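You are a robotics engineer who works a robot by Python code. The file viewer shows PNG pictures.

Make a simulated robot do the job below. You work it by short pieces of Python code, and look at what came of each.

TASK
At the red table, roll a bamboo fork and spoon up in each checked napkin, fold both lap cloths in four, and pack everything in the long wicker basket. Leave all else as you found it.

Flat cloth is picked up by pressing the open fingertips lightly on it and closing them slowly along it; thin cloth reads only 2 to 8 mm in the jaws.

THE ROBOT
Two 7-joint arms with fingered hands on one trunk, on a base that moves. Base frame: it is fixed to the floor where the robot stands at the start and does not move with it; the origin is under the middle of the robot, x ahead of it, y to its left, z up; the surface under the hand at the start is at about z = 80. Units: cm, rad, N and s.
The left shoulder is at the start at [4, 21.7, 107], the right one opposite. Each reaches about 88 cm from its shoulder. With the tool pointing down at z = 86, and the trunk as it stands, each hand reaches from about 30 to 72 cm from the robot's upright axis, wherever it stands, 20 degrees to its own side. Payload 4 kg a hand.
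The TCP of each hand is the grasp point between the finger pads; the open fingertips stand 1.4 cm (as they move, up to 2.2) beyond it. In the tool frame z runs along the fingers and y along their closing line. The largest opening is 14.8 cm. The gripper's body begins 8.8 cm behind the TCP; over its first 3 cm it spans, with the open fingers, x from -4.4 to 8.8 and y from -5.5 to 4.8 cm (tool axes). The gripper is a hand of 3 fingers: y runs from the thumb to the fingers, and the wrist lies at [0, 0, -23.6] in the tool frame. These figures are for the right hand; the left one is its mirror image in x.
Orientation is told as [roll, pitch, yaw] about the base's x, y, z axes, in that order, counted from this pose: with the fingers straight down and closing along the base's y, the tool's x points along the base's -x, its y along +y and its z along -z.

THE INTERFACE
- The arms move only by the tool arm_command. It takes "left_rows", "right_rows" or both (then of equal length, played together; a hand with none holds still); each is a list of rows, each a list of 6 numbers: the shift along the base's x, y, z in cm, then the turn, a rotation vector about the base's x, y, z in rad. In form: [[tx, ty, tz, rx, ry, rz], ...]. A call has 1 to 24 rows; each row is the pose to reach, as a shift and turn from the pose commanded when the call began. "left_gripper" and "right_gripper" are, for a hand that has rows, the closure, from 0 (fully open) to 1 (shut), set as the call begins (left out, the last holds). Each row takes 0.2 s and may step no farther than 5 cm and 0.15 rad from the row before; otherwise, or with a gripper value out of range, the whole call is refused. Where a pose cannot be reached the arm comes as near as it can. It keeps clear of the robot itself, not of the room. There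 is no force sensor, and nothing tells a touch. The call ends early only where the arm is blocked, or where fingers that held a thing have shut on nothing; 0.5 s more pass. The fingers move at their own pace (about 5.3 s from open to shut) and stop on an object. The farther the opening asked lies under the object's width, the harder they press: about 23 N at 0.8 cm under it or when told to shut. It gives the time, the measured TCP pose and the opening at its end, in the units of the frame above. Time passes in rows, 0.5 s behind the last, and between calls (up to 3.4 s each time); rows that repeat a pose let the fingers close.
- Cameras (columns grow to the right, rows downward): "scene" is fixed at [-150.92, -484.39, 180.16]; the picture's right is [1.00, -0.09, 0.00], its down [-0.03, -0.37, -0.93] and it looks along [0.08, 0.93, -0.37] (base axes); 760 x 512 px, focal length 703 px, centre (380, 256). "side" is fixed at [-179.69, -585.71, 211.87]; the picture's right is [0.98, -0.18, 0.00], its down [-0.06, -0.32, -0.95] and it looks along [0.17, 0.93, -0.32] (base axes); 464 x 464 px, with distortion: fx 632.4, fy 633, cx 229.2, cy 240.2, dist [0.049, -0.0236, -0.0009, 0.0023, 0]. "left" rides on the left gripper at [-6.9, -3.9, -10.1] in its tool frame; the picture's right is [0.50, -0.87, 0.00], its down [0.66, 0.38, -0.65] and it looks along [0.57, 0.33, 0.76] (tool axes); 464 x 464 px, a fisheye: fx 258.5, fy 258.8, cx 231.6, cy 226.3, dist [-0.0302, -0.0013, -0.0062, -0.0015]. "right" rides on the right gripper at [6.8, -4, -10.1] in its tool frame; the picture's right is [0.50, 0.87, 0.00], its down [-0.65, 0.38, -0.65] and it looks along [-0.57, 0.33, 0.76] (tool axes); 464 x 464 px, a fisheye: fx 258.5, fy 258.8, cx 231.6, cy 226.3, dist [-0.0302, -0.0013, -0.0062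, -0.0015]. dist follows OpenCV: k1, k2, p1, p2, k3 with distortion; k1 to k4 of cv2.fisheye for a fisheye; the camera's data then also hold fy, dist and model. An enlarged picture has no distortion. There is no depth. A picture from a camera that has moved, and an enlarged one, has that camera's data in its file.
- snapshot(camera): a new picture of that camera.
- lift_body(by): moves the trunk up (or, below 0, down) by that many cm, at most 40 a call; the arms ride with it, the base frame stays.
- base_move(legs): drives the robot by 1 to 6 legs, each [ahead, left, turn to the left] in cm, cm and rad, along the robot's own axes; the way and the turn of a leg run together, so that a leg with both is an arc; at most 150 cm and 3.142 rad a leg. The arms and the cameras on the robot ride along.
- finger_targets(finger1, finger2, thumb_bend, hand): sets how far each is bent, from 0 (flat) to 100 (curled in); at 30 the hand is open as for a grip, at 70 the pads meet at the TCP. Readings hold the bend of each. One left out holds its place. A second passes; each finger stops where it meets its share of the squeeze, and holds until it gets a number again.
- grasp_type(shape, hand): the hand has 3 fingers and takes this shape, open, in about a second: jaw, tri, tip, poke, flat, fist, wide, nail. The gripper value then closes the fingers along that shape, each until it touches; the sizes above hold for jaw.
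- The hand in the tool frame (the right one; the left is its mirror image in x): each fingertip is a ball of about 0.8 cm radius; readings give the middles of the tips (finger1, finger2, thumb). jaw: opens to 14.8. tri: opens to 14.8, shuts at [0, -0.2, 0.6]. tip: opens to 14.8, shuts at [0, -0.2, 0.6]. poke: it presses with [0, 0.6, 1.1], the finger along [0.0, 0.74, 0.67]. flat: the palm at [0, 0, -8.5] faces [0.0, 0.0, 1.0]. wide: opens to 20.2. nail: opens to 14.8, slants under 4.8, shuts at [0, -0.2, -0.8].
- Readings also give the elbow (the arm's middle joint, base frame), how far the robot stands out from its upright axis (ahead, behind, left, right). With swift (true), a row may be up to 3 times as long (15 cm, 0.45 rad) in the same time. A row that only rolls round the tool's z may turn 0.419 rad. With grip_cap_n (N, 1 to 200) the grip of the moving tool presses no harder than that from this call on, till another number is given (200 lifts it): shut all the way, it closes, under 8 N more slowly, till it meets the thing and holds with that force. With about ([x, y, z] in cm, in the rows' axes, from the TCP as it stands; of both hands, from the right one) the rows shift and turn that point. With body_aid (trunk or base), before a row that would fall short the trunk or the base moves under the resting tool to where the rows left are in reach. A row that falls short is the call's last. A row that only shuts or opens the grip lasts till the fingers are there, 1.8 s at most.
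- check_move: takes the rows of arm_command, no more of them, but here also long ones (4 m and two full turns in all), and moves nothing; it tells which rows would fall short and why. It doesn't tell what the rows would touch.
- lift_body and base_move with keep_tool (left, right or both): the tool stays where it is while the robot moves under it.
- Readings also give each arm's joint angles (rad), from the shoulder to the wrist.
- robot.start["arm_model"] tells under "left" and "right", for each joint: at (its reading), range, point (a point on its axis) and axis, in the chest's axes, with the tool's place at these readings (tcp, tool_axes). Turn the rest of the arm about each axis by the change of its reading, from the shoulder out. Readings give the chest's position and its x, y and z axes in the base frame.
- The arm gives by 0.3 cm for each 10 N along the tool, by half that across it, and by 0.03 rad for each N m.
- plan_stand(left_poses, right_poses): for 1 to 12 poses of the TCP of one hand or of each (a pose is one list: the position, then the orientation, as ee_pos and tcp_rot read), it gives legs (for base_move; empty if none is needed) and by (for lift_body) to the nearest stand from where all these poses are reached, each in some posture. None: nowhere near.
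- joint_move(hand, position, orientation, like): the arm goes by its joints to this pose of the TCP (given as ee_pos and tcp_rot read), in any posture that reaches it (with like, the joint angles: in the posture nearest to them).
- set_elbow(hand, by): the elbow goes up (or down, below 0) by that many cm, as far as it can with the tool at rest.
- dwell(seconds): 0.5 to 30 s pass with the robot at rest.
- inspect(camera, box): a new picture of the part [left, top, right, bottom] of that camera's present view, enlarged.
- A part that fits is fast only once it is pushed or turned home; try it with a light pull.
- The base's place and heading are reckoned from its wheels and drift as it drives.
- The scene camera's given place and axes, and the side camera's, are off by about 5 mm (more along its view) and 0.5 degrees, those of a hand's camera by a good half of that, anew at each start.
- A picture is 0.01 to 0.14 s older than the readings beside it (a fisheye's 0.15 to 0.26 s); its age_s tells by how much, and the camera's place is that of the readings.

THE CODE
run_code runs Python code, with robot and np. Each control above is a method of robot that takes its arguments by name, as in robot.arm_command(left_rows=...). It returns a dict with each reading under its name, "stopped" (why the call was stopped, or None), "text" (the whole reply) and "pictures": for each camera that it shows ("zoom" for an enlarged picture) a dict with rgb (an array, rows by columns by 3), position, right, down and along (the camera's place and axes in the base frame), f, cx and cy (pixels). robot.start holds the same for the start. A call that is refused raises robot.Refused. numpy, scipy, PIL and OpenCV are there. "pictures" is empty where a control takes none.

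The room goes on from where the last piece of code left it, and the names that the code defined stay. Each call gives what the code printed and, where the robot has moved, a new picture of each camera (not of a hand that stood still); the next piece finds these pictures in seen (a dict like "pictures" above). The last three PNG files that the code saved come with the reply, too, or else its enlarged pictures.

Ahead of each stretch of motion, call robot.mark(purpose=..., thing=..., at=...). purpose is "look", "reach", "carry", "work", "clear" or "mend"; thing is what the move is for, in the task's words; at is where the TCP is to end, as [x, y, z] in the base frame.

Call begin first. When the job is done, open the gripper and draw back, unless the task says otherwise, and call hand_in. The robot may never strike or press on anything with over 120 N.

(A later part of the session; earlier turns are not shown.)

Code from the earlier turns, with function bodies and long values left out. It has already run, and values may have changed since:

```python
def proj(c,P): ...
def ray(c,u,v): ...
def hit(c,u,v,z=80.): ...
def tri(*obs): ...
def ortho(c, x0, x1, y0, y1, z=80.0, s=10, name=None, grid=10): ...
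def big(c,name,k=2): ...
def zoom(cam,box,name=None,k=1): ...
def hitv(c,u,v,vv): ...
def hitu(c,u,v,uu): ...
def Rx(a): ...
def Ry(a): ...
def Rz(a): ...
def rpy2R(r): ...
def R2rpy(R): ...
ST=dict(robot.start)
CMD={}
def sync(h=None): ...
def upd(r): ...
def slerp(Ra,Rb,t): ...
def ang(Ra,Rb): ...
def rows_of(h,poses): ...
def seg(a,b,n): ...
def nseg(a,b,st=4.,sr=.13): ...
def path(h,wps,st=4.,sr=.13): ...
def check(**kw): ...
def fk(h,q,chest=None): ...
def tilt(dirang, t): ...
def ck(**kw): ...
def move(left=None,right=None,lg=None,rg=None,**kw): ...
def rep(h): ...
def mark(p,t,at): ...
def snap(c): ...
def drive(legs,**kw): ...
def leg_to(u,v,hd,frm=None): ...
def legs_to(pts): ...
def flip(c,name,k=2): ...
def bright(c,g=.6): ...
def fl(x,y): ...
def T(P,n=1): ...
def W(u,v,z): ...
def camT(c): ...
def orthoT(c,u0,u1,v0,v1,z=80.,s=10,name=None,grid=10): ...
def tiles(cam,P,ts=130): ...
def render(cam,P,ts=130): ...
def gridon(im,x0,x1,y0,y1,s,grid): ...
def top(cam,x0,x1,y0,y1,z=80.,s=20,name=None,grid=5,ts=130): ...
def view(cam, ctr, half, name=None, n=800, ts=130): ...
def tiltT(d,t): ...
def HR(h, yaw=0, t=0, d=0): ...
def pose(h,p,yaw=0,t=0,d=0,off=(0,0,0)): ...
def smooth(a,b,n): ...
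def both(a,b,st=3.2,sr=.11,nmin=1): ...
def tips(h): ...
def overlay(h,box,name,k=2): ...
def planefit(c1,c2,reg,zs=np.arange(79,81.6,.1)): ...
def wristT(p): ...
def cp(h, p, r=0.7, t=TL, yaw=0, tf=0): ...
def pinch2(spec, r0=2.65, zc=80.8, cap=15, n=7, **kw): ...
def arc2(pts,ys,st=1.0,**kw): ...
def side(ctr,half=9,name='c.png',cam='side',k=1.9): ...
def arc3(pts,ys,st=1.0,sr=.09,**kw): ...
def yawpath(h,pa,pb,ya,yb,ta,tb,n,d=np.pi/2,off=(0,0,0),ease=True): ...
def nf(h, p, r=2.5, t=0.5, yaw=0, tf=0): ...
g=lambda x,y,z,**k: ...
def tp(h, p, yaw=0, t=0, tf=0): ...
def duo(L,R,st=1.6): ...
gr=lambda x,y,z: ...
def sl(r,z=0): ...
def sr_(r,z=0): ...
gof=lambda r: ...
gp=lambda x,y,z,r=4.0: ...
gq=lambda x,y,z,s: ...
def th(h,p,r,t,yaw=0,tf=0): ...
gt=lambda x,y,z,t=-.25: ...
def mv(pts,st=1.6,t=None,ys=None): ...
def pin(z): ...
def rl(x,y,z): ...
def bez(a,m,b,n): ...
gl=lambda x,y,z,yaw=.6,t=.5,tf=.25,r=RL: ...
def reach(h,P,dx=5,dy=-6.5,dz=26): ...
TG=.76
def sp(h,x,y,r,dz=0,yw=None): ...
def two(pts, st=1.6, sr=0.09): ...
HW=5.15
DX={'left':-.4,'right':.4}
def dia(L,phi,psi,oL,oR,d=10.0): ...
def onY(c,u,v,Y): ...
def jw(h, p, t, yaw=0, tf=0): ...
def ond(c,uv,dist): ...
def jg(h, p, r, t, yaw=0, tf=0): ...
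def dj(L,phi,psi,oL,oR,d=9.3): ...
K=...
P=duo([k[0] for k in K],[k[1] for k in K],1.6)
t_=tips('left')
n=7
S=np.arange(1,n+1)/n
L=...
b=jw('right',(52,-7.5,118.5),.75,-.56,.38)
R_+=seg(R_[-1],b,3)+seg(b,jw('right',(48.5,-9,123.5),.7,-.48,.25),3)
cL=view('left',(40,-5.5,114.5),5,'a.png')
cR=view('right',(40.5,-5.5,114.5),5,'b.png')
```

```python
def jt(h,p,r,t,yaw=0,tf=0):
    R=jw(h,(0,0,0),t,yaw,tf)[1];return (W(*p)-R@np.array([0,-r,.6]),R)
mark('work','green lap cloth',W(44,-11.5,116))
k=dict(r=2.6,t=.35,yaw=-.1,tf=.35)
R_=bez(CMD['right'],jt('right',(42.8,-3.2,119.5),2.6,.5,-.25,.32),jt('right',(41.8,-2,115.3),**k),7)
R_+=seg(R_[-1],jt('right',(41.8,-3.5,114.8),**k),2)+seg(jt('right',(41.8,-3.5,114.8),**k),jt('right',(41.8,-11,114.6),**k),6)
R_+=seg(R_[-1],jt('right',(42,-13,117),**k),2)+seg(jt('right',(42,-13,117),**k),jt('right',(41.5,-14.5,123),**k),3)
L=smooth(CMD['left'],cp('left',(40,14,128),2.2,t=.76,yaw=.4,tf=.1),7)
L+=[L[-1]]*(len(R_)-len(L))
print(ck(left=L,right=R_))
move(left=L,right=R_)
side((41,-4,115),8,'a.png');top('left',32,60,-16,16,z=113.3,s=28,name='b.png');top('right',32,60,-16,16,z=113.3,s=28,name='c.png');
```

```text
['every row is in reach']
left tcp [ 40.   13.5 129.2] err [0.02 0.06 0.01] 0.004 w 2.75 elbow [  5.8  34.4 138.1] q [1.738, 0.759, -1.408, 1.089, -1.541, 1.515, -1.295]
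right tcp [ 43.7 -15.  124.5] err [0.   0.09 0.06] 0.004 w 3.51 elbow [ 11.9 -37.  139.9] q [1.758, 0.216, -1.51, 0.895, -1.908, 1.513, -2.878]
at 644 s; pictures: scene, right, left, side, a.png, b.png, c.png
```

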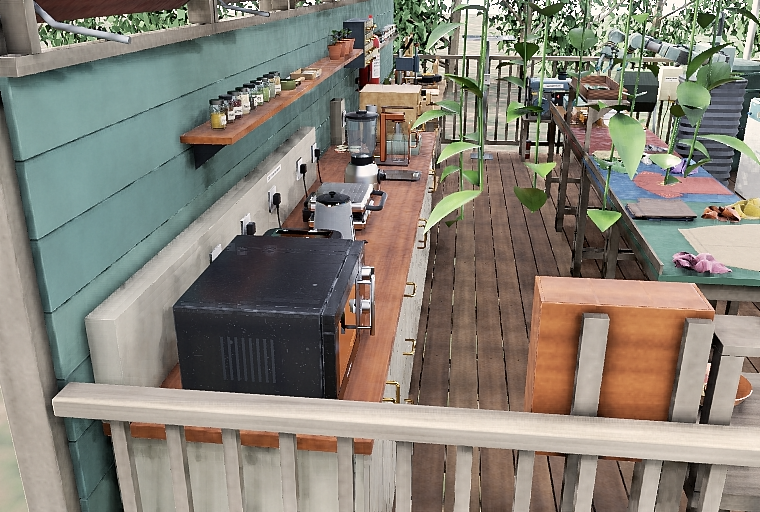

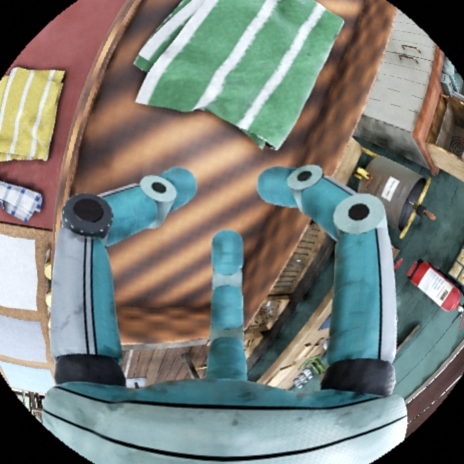

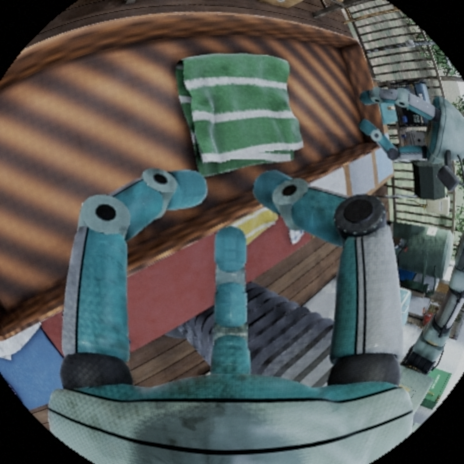

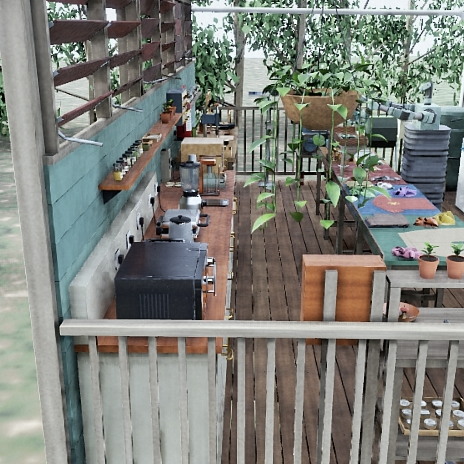

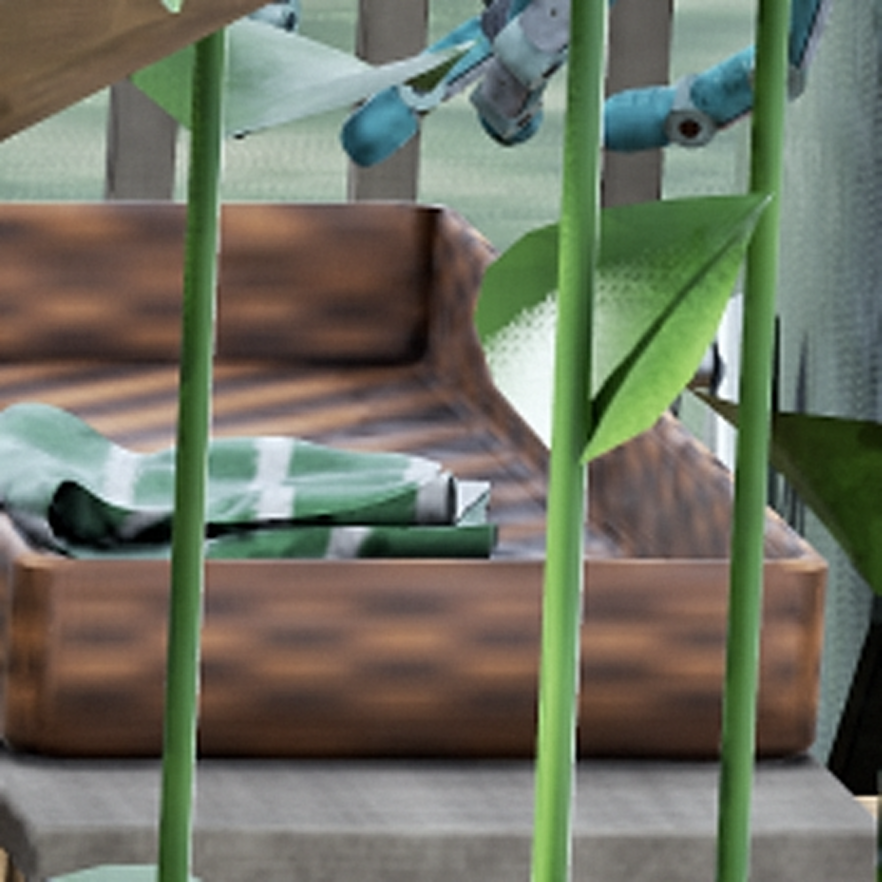

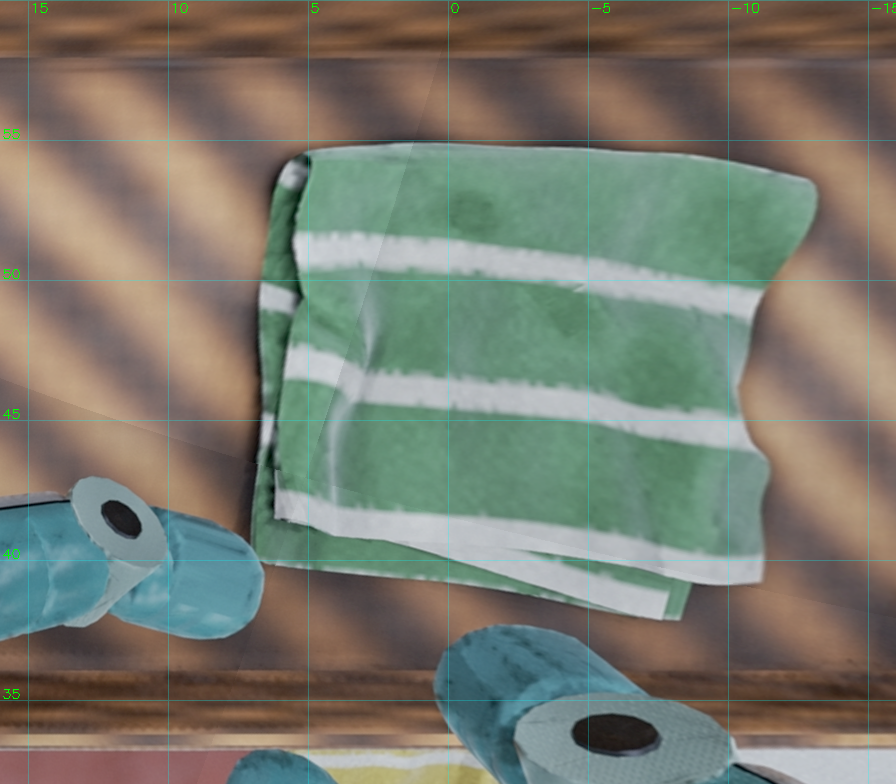

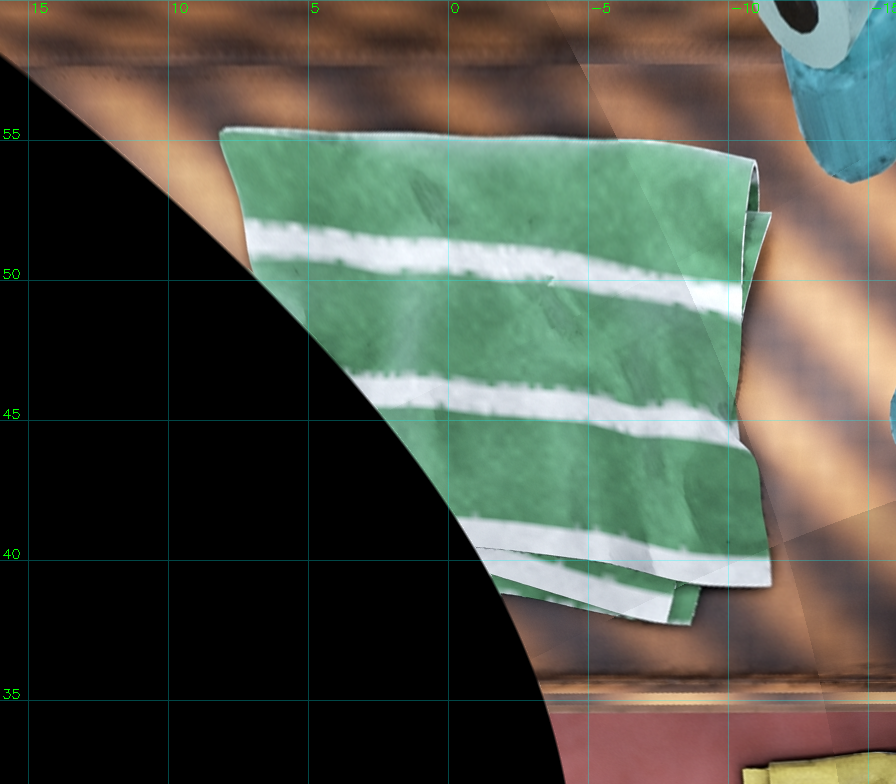

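```python
YW={'left':.33,'right':-.33}
G={'left':(22.3,-15.6,4.5),'right':(24.3,-24.6,3.5)}
mark('reach','yellow lap cloth',W(26.5,-20,87))
def spline(poses,ns):
    # Catmull-Rom through the poses, ns rows for each stretch
    out=[];Pp=[p[0] for p in poses];Pp=[2*Pp[0]-Pp[1]]+Pp+[2*Pp[-1]-Pp[-2]]
    for i,n in enumerate(ns):
        p0,p1,p2,p3=Pp[i:i+4]
        for j in range(1,n+1):
            s=j/n
            out.append((.5*(2*p1+(p2-p0)*s+(2*p0-5*p1+4*p2-p3)*s*s+(3*p1-p0-3*p2+p3)*s**3),slerp(poses[i][1],poses[i+1][1],s)))
    return out
eL=sp('left',*G['left'],5);eR=sp('right',*G['right'],5)
L=spline([CMD['left'],cp('left',(24,5,124),3,t=.76,yaw=.35,tf=.05),cp('left',(18,-5,109),3.5,t=.76,yaw=.33),cp('left',(20.5,-11.5,95),4.2,t=.76,yaw=.33),eL],[6,5,5,5])
mR=lambda p,s:(W(*p),slerp(CMD['right'][1],eR[1],s))
R_=spline([CMD['right'],mR((26,-21,123),.3),mR((18.5,-25,109.5),.62),mR((21.5,-26,96),.92),eR],[6,5,5,5])
print(ck(left=L,right=R_))
print([(wristT(p).round(0).tolist(),T(p[0]+p[1]@np.array([6.8,-4,-10.1]),0).tolist()) for p in R_[::2]])
```

```text
['every row is in reach']
[([33.0, -24.0, 145.0], [34.0, -12.0, 135.0]), ([27.0, -26.0, 146.0], [29.0, -14.0, 136.0]), ([22.0, -29.0, 145.0], [25.0, -17.0, 136.0]), ([19.0, -32.0, 142.0], [23.0, -19.0, 134.0]), ([16.0, -35.0, 136.0], [21.0, -22.0, 128.0]), ([15.0, -37.0, 129.0], [21.0, -25.0, 122.0]), ([15.0, -39.0, 123.0], [23.0, -28.0, 116.0]), ([17.0, -41.0, 116.0], [26.0, -30.0, 109.0]), ([18.0, -41.0, 112.0], [28.0, -31.0, 104.0]), ([21.0, -41.0, 108.0], [31.0, -31.0, 101.0]), ([23.0, -40.0, 105.0], [33.0, -31.0, 97.0])]
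at 644 s; pictures: scene, side
```

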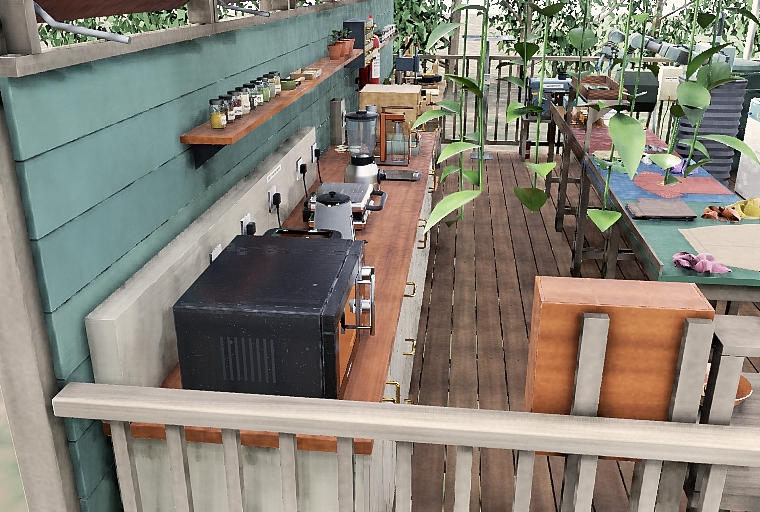

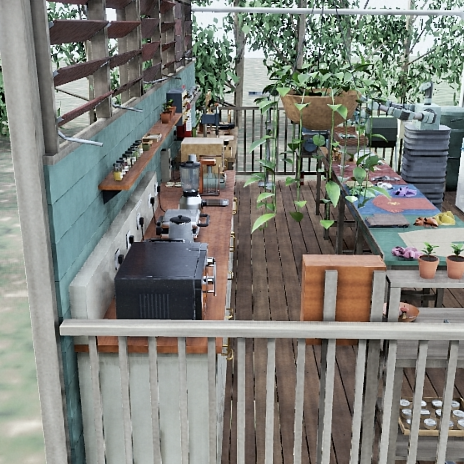

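```python
move(left=L,right=R_,lg=gof(4.5),rg=gof(3.5))
print(tips('left'),tips('right'))
top('left',8,38,-35,-3,z=81,s=26,name='a.png');top('right',8,38,-35,-3,z=81,s=26,name='b.png');view('left',(26,-12,81),6,'c.png');
```

```text
left tcp [ 26.4 -15.6  88. ] err [0.04 0.14 0.07] 0.004 w 7.4 elbow [  7.8  22.1 115.4] q [1.051, 0.38, -1.639, 1.382, -1.918, 0.572, -0.424]
right tcp [ 27.5 -24.9  87.6] err [ 0.04  0.08 -0.05] 0.002 w 5.29 elbow [ -0.9 -52.4 113.4] q [0.834, 0.672, -1.201, 1.293, -1.646, 0.951, -1.267]
[[ 29.67 -13.22  85.78]
 [ 22.26 -15.71  86.19]
 [ 27.79 -19.02  90.67]] [[ 29.91 -26.68  85.72]
 [ 24.31 -24.8   86.09]
 [ 28.58 -22.15  89.43]]
at 649 s; pictures: scene, right, left, side, a.png, b.png, c.png
```

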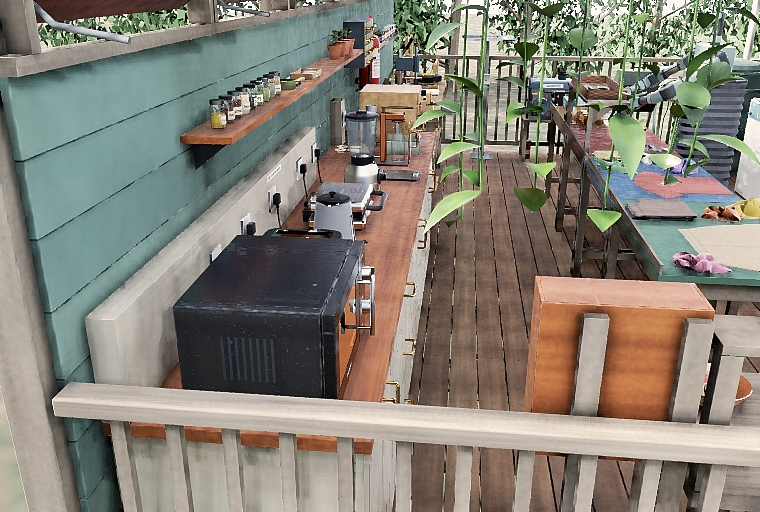

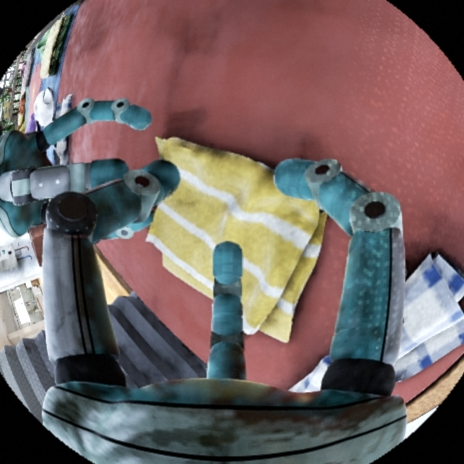

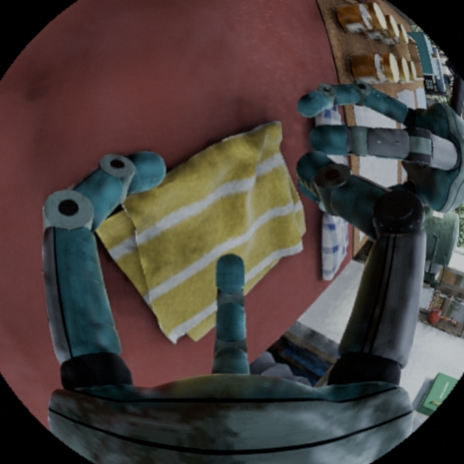

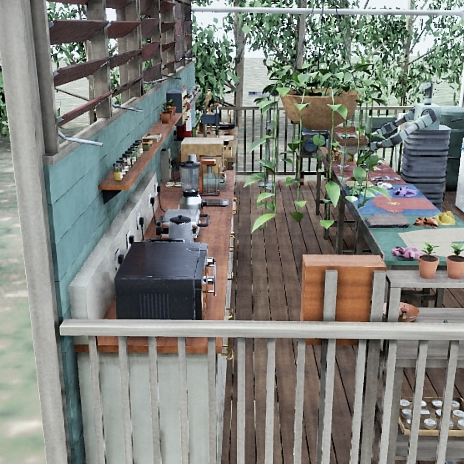

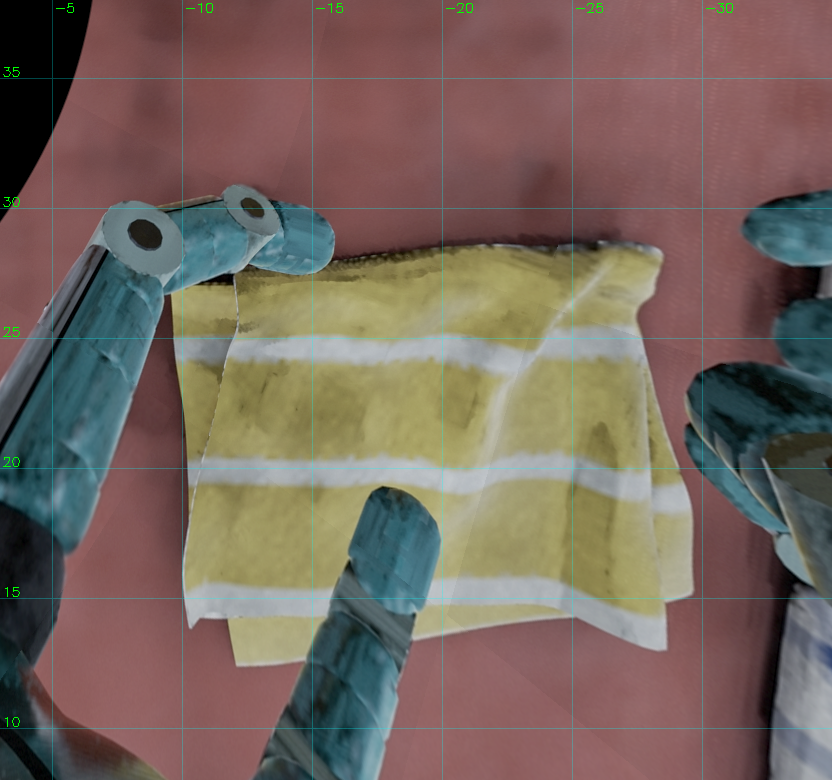

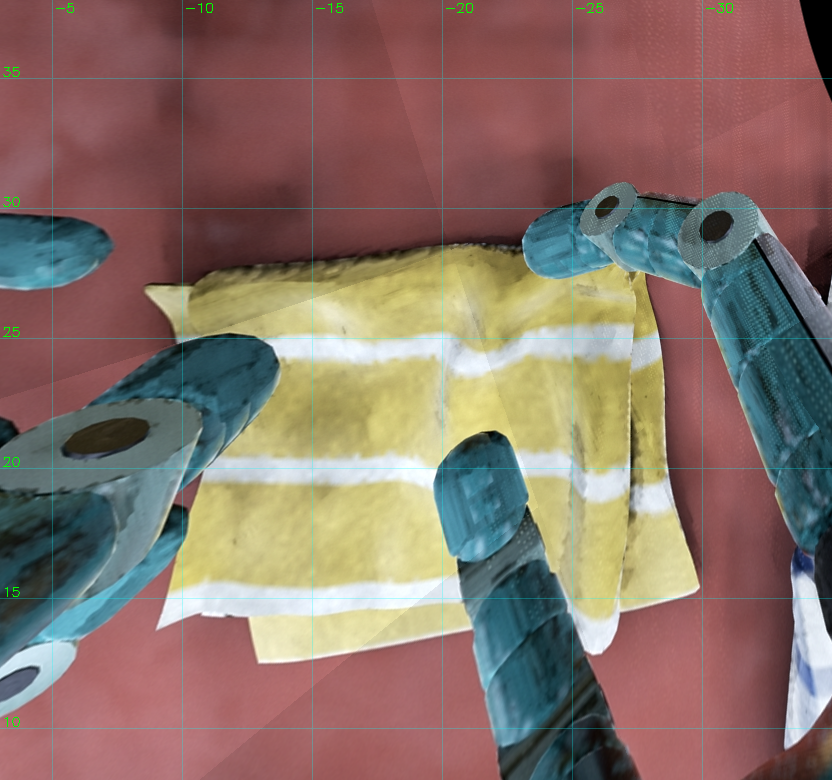

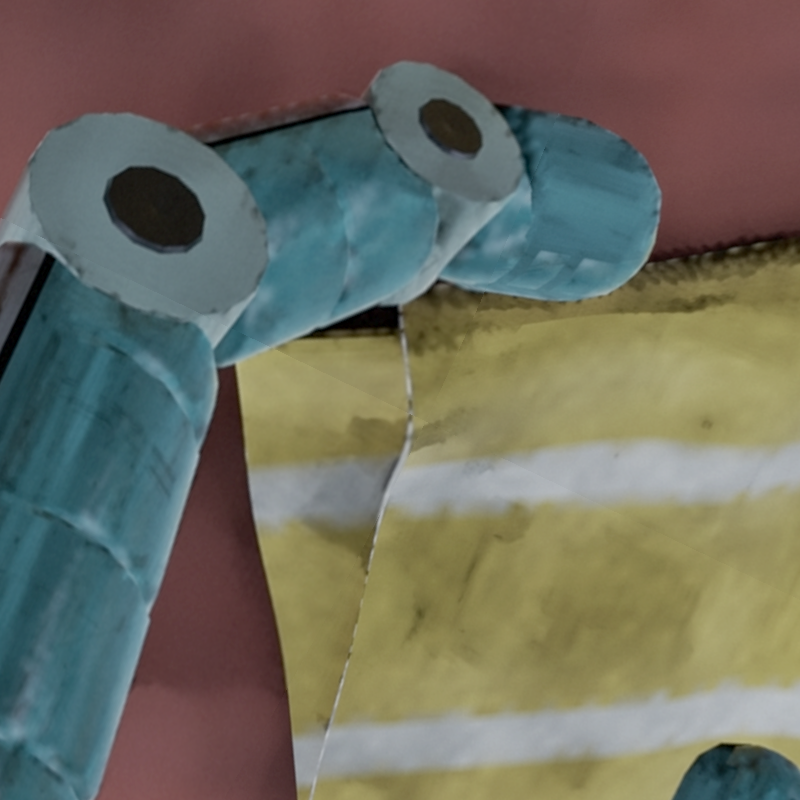

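```python
G={'left':(21.7,-14.9,4.5),'right':(24.3,-23.9,3.5)}
mark('reach','yellow lap cloth',W(24,-19.5,81.8))
D={h:[sp(h,*G[h],dz) for dz in(3.2,1.6,.6,.1,-.18)] for h in G}
move(**D)
print(tips('left'),tips('right'))
n=13
C_={h:[sp(h,G[h][0],G[h][1],max(1.0,G[h][2]-.28*i),-.2) for i in range(1,n+1)] for h in G}
for h in G: C_[h]+=[C_[h][-1]]*2
move(**C_,lg=1,rg=1,grip_cap_n=15)
for h in('left','right'):
    t_=tips(h);print(t_,np.linalg.norm(t_[0]-t_[1]))
view('left',(22,-15,82),7,'a.png');view('right',(24,-23,82),7,'b.png');side((20,-18,83),12,'c.png');
```

```text
left tcp [ 25.9 -14.9  83. ] err [0.01 0.11 0.26] 0.005 w 7.32 elbow [  6.3  21.  112.5] q [0.958, 0.349, -1.627, 1.251, -1.806, 0.506, -0.597]
right tcp [ 27.5 -24.2  82.6] err [0.07 0.09 0.16] 0.004 w 5.32 elbow [ -0.7 -49.6 110.9] q [0.777, 0.581, -1.187, 1.119, -1.593, 0.923, -1.417]
[[ 29.03 -12.62  80.99]
 [ 21.65 -15.03  81.32]
 [ 27.22 -18.28  85.69]] [[ 30.03 -25.85  80.86]
 [ 24.38 -23.95  81.12]
 [ 28.55 -21.47  84.46]]
left tcp [ 22.7 -14.8  81.9] err [0.01 0.32 0.38] 0.011 w 0.03 elbow [  5.2  21.7 111.2] q [0.908, 0.365, -1.588, 1.251, -1.644, 0.567, -0.733]
right tcp [ 25.3 -24.2  81.8] err [-0.04 -0.03  0.28] 0.006 w 0.0 elbow [ -0.9 -49.3 110.6] q [0.77, 0.576, -1.192, 1.072, -1.531, 1.03, -1.457]
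[[ 23.96 -14.8   81.11]
 [ 21.8  -15.39  81.37]
 [ 23.12 -15.97  82.04]] 2.254173906334647
[[ 26.15 -24.34  80.97]
 [ 24.34 -23.8   81.15]
 [ 25.61 -23.14  81.94]] 1.8973929482318619
at 654 s; pictures: scene, right, left, side, a.png, b.png, c.png
```

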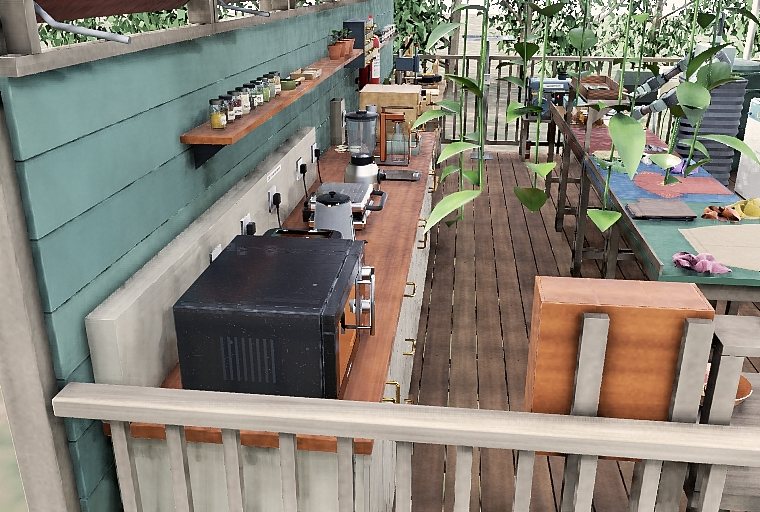

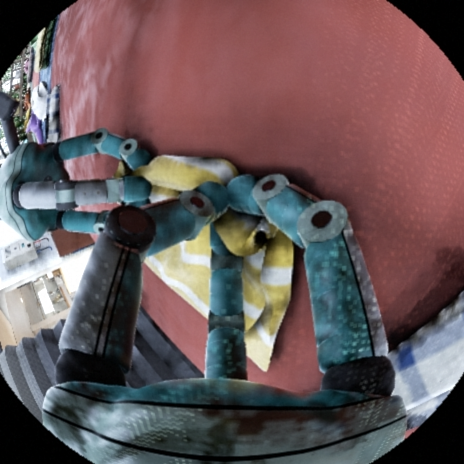

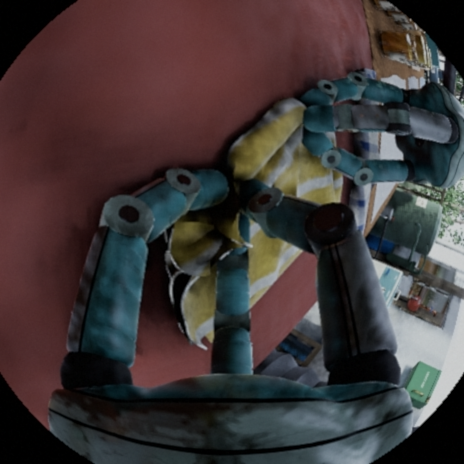

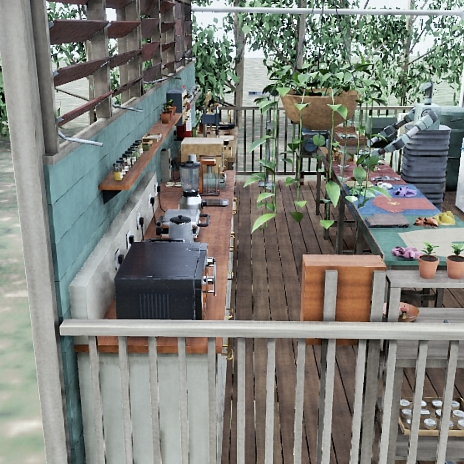

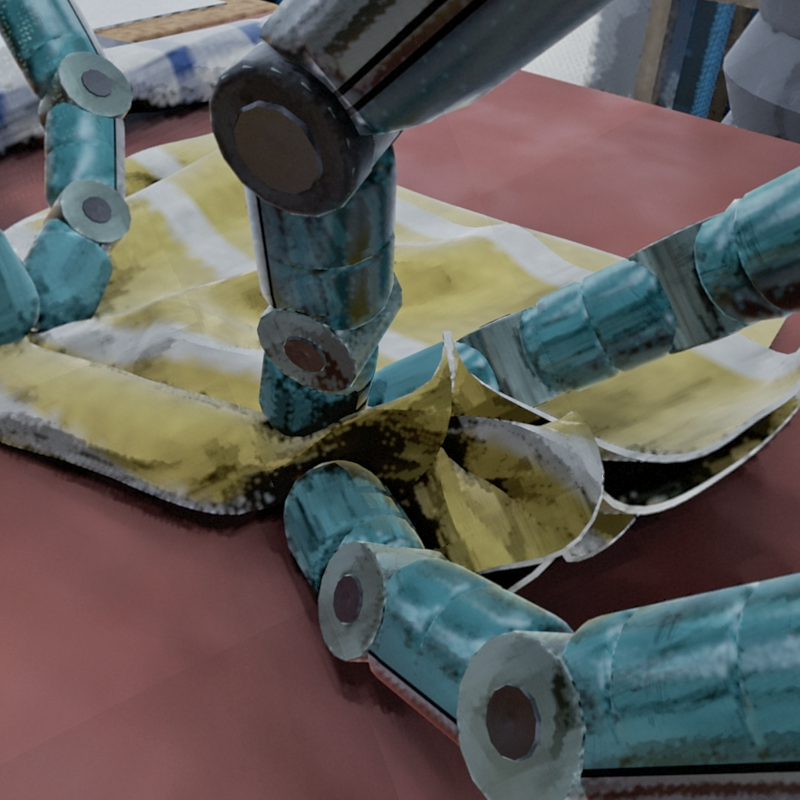

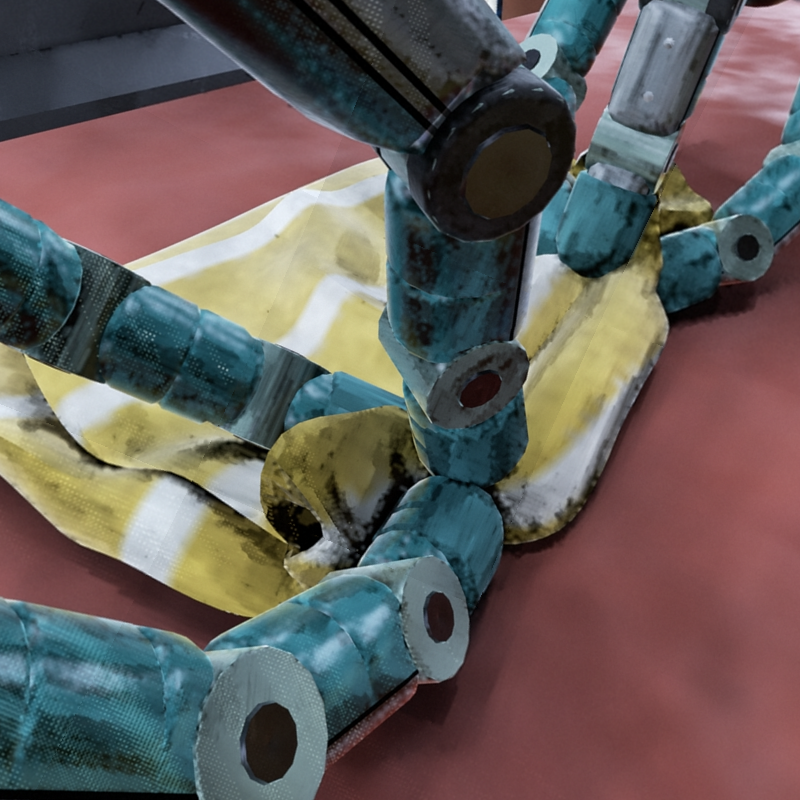

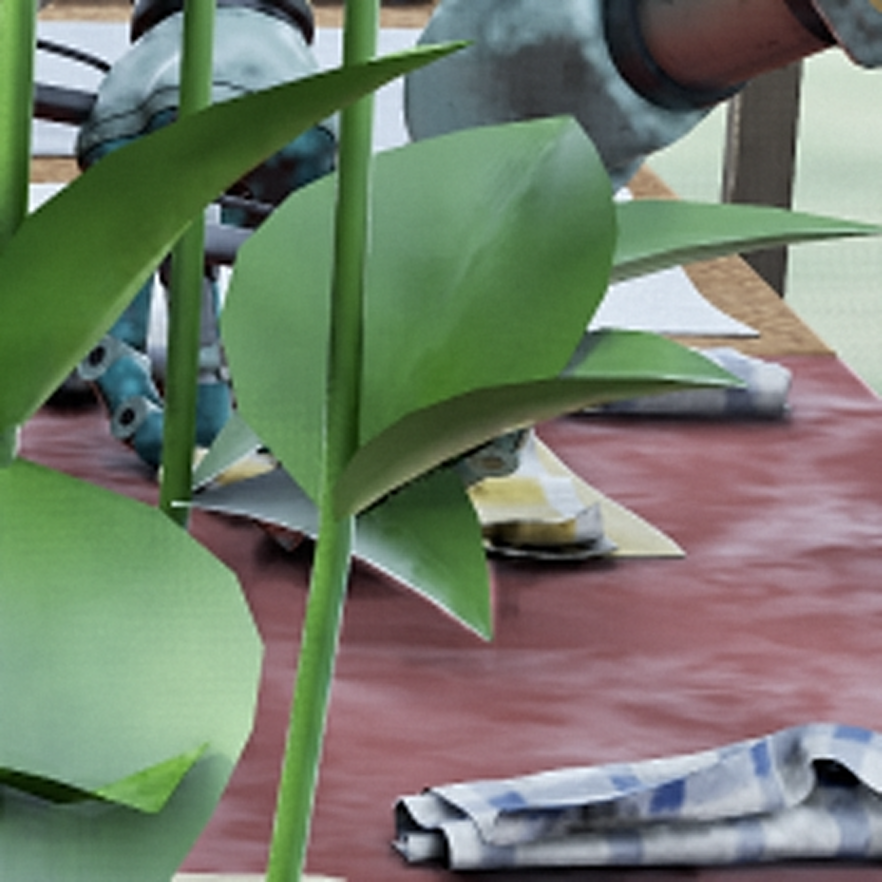

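```python
import inspect as _i
rep('left');rep('right');print(tips('left'),tips('right'))
print(HW,DX,TG)
```

```text
left tcp [ 22.7 -14.8  81.9] err [0.01 0.32 0.38] 0.011 w 0.03 elbow [  5.2  21.7 111.2] q [0.908, 0.365, -1.588, 1.251, -1.644, 0.567, -0.733]
right tcp [ 25.3 -24.2  81.8] err [-0.04 -0.03  0.28] 0.006 w 0.0 elbow [ -0.9 -49.3 110.6] q [0.77, 0.576, -1.192, 1.072, -1.531, 1.03, -1.457]
[[ 23.96 -14.8   81.11]
 [ 21.8  -15.39  81.37]
 [ 23.12 -15.97  82.04]] [[ 26.15 -24.34  80.97]
 [ 24.34 -23.8   81.15]
 [ 25.61 -23.14  81.94]]
5.15 {'left': -0.4, 'right': 0.4} 0.76
at 654 s; pictures: none, as the robot has not moved
```

```python
view('left',(20,-17,81),12,'a.png');view('right',(21,-23,81),12,'b.png');side((20,-20,84),25,'c.png',cam='scene')
print(CMD['left'][0],T(CMD['left'][0]),T(CMD['right'][0]))
for h,q in (('left',(22.9,-15.1,81.2)),('right',(25.25,-24.1,81.05))):
    s=1 if h=='left' else -1
    c=cp(h,q,.9,t=TG,yaw=s*.33,tf=-.19);print(T(c[0]),ang(c[1],CMD[h][1]))
```

```text
[ 53.23038071 -20.07808292  81.52594494] [ 22.6 -14.5  81.5] [ 25.2 -24.3  81.5]
[ 23.  -15.   81.9] 0.0041748854986101884
[ 25.4 -24.2  81.8] 0.004174885498610145
at 654 s; pictures: a.png, b.png, c.png
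```

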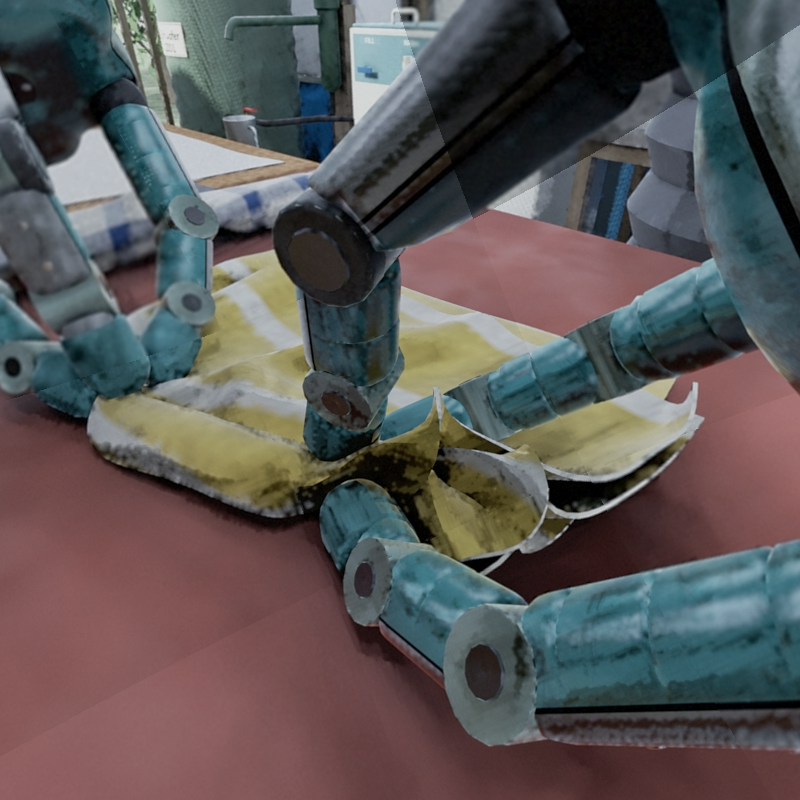

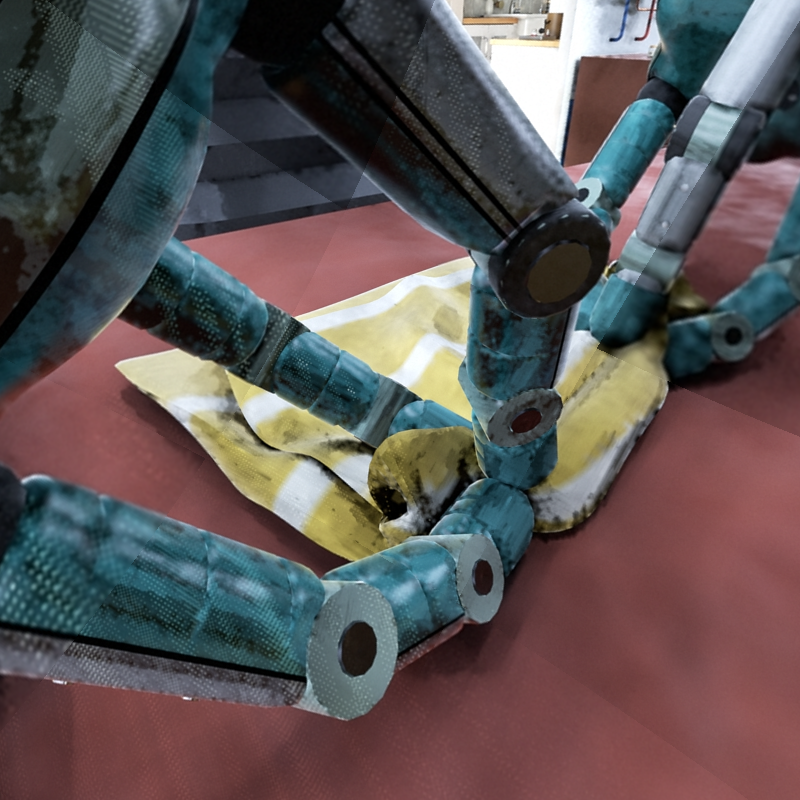

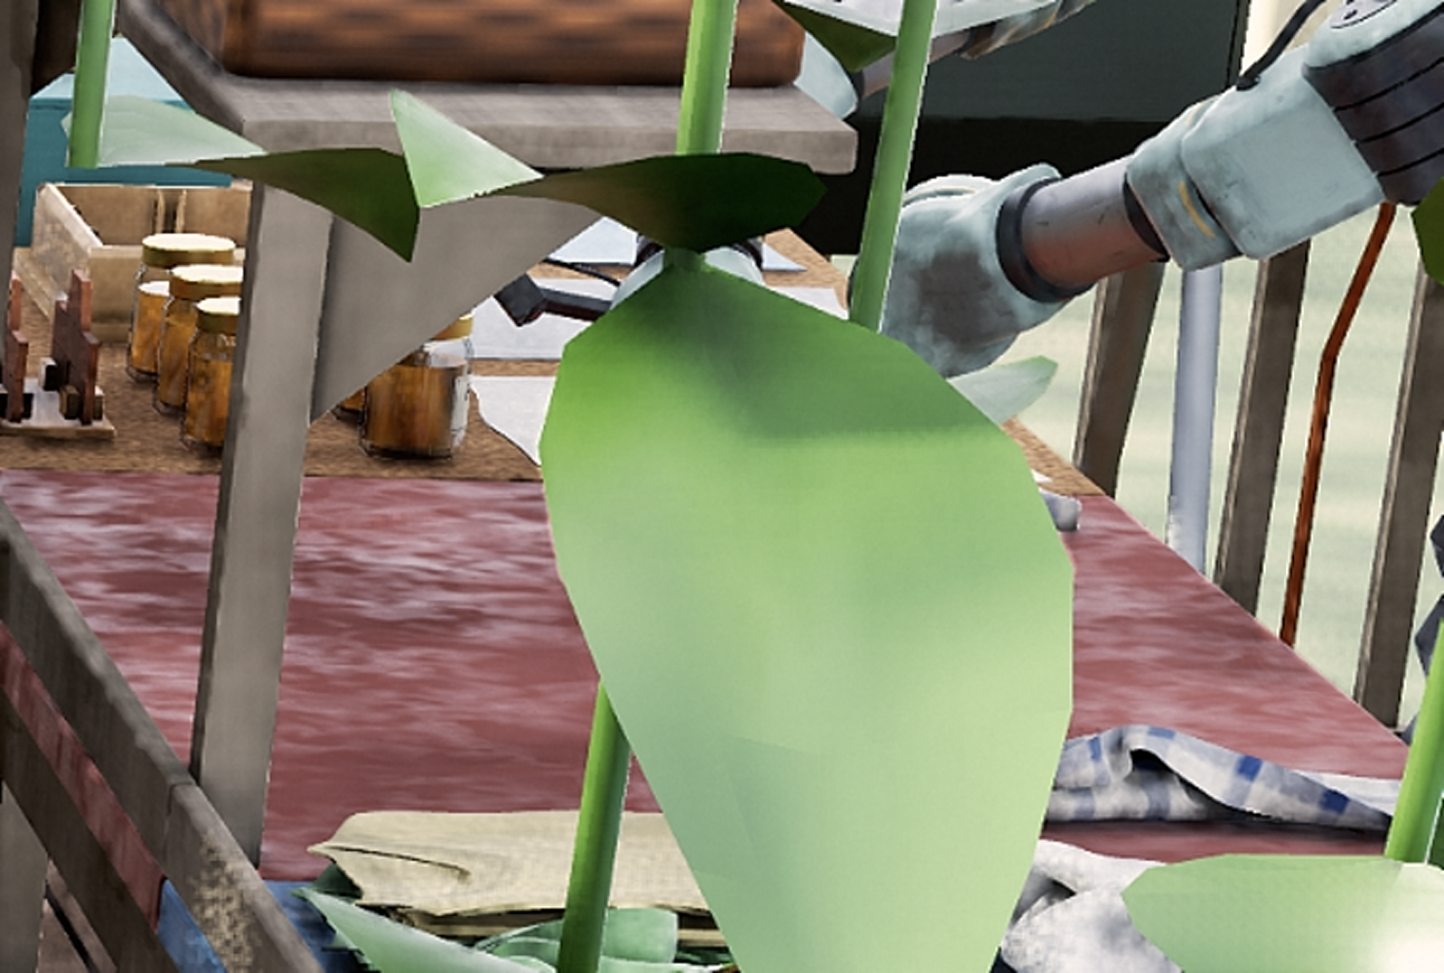

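```python
def pr(x,ym,z,tf,yaw,dx=0,dz=0,hw=4.5):
    return cp('left',(x-dx,ym+hw,z-dz),.9,t=TG,tf=tf,yaw=yaw),cp('right',(x+dx,ym-hw,z+dz),.9,t=TG,tf=tf,yaw=-yaw)
K=[pr(23.4,-19.6,83.5,-.17,.33,1.05,.2),pr(21.3,-19.7,89,-.12,.33,.65,.7),pr(19.5,-20,97,-.08,.33,.15,1.05)]
L=spline([CMD['left']]+[k[0] for k in K],[3,5,6]);R_=spline([CMD['right']]+[k[1] for k in K],[3,5,6])
print(ck(left=L,right=R_))
mark('carry','yellow lap cloth',W(51.7,-22.5,115.3))
move(left=L,right=R_)
print(tips('left'),tips('right'))
view('left',(19.5,-17,92),12,'a.png');view('right',(19.5,-23,92),12,'b.png');side((20,-20,92),20,'c.png',cam='side')
```

```text
['every row is in reach']
left tcp [ 19.4 -15.5  96.8] err [0.02 0.07 0.06] 0.002 w 0.03 elbow [  7.6  26.8 118.8] q [1.131, 0.518, -1.607, 1.854, -2.299, 0.787, 0.024]
right tcp [ 19.7 -24.7  98.8] err [-0.03  0.09 -0.  ] 0.003 w 0.0 elbow [ -4.8 -59.4 119. ] q [0.902, 0.934, -1.204, 1.866, -1.819, 0.984, -0.796]
[[ 20.6  -15.3   95.91]
 [ 18.52 -15.97  95.97]
 [ 19.76 -16.56  96.79]] [[ 20.6  -24.83  98.01]
 [ 18.93 -24.52  98.01]
 [ 19.97 -23.75  98.78]]
at 660 s; pictures: scene, right, left, side, a.png, b.png, c.png
```

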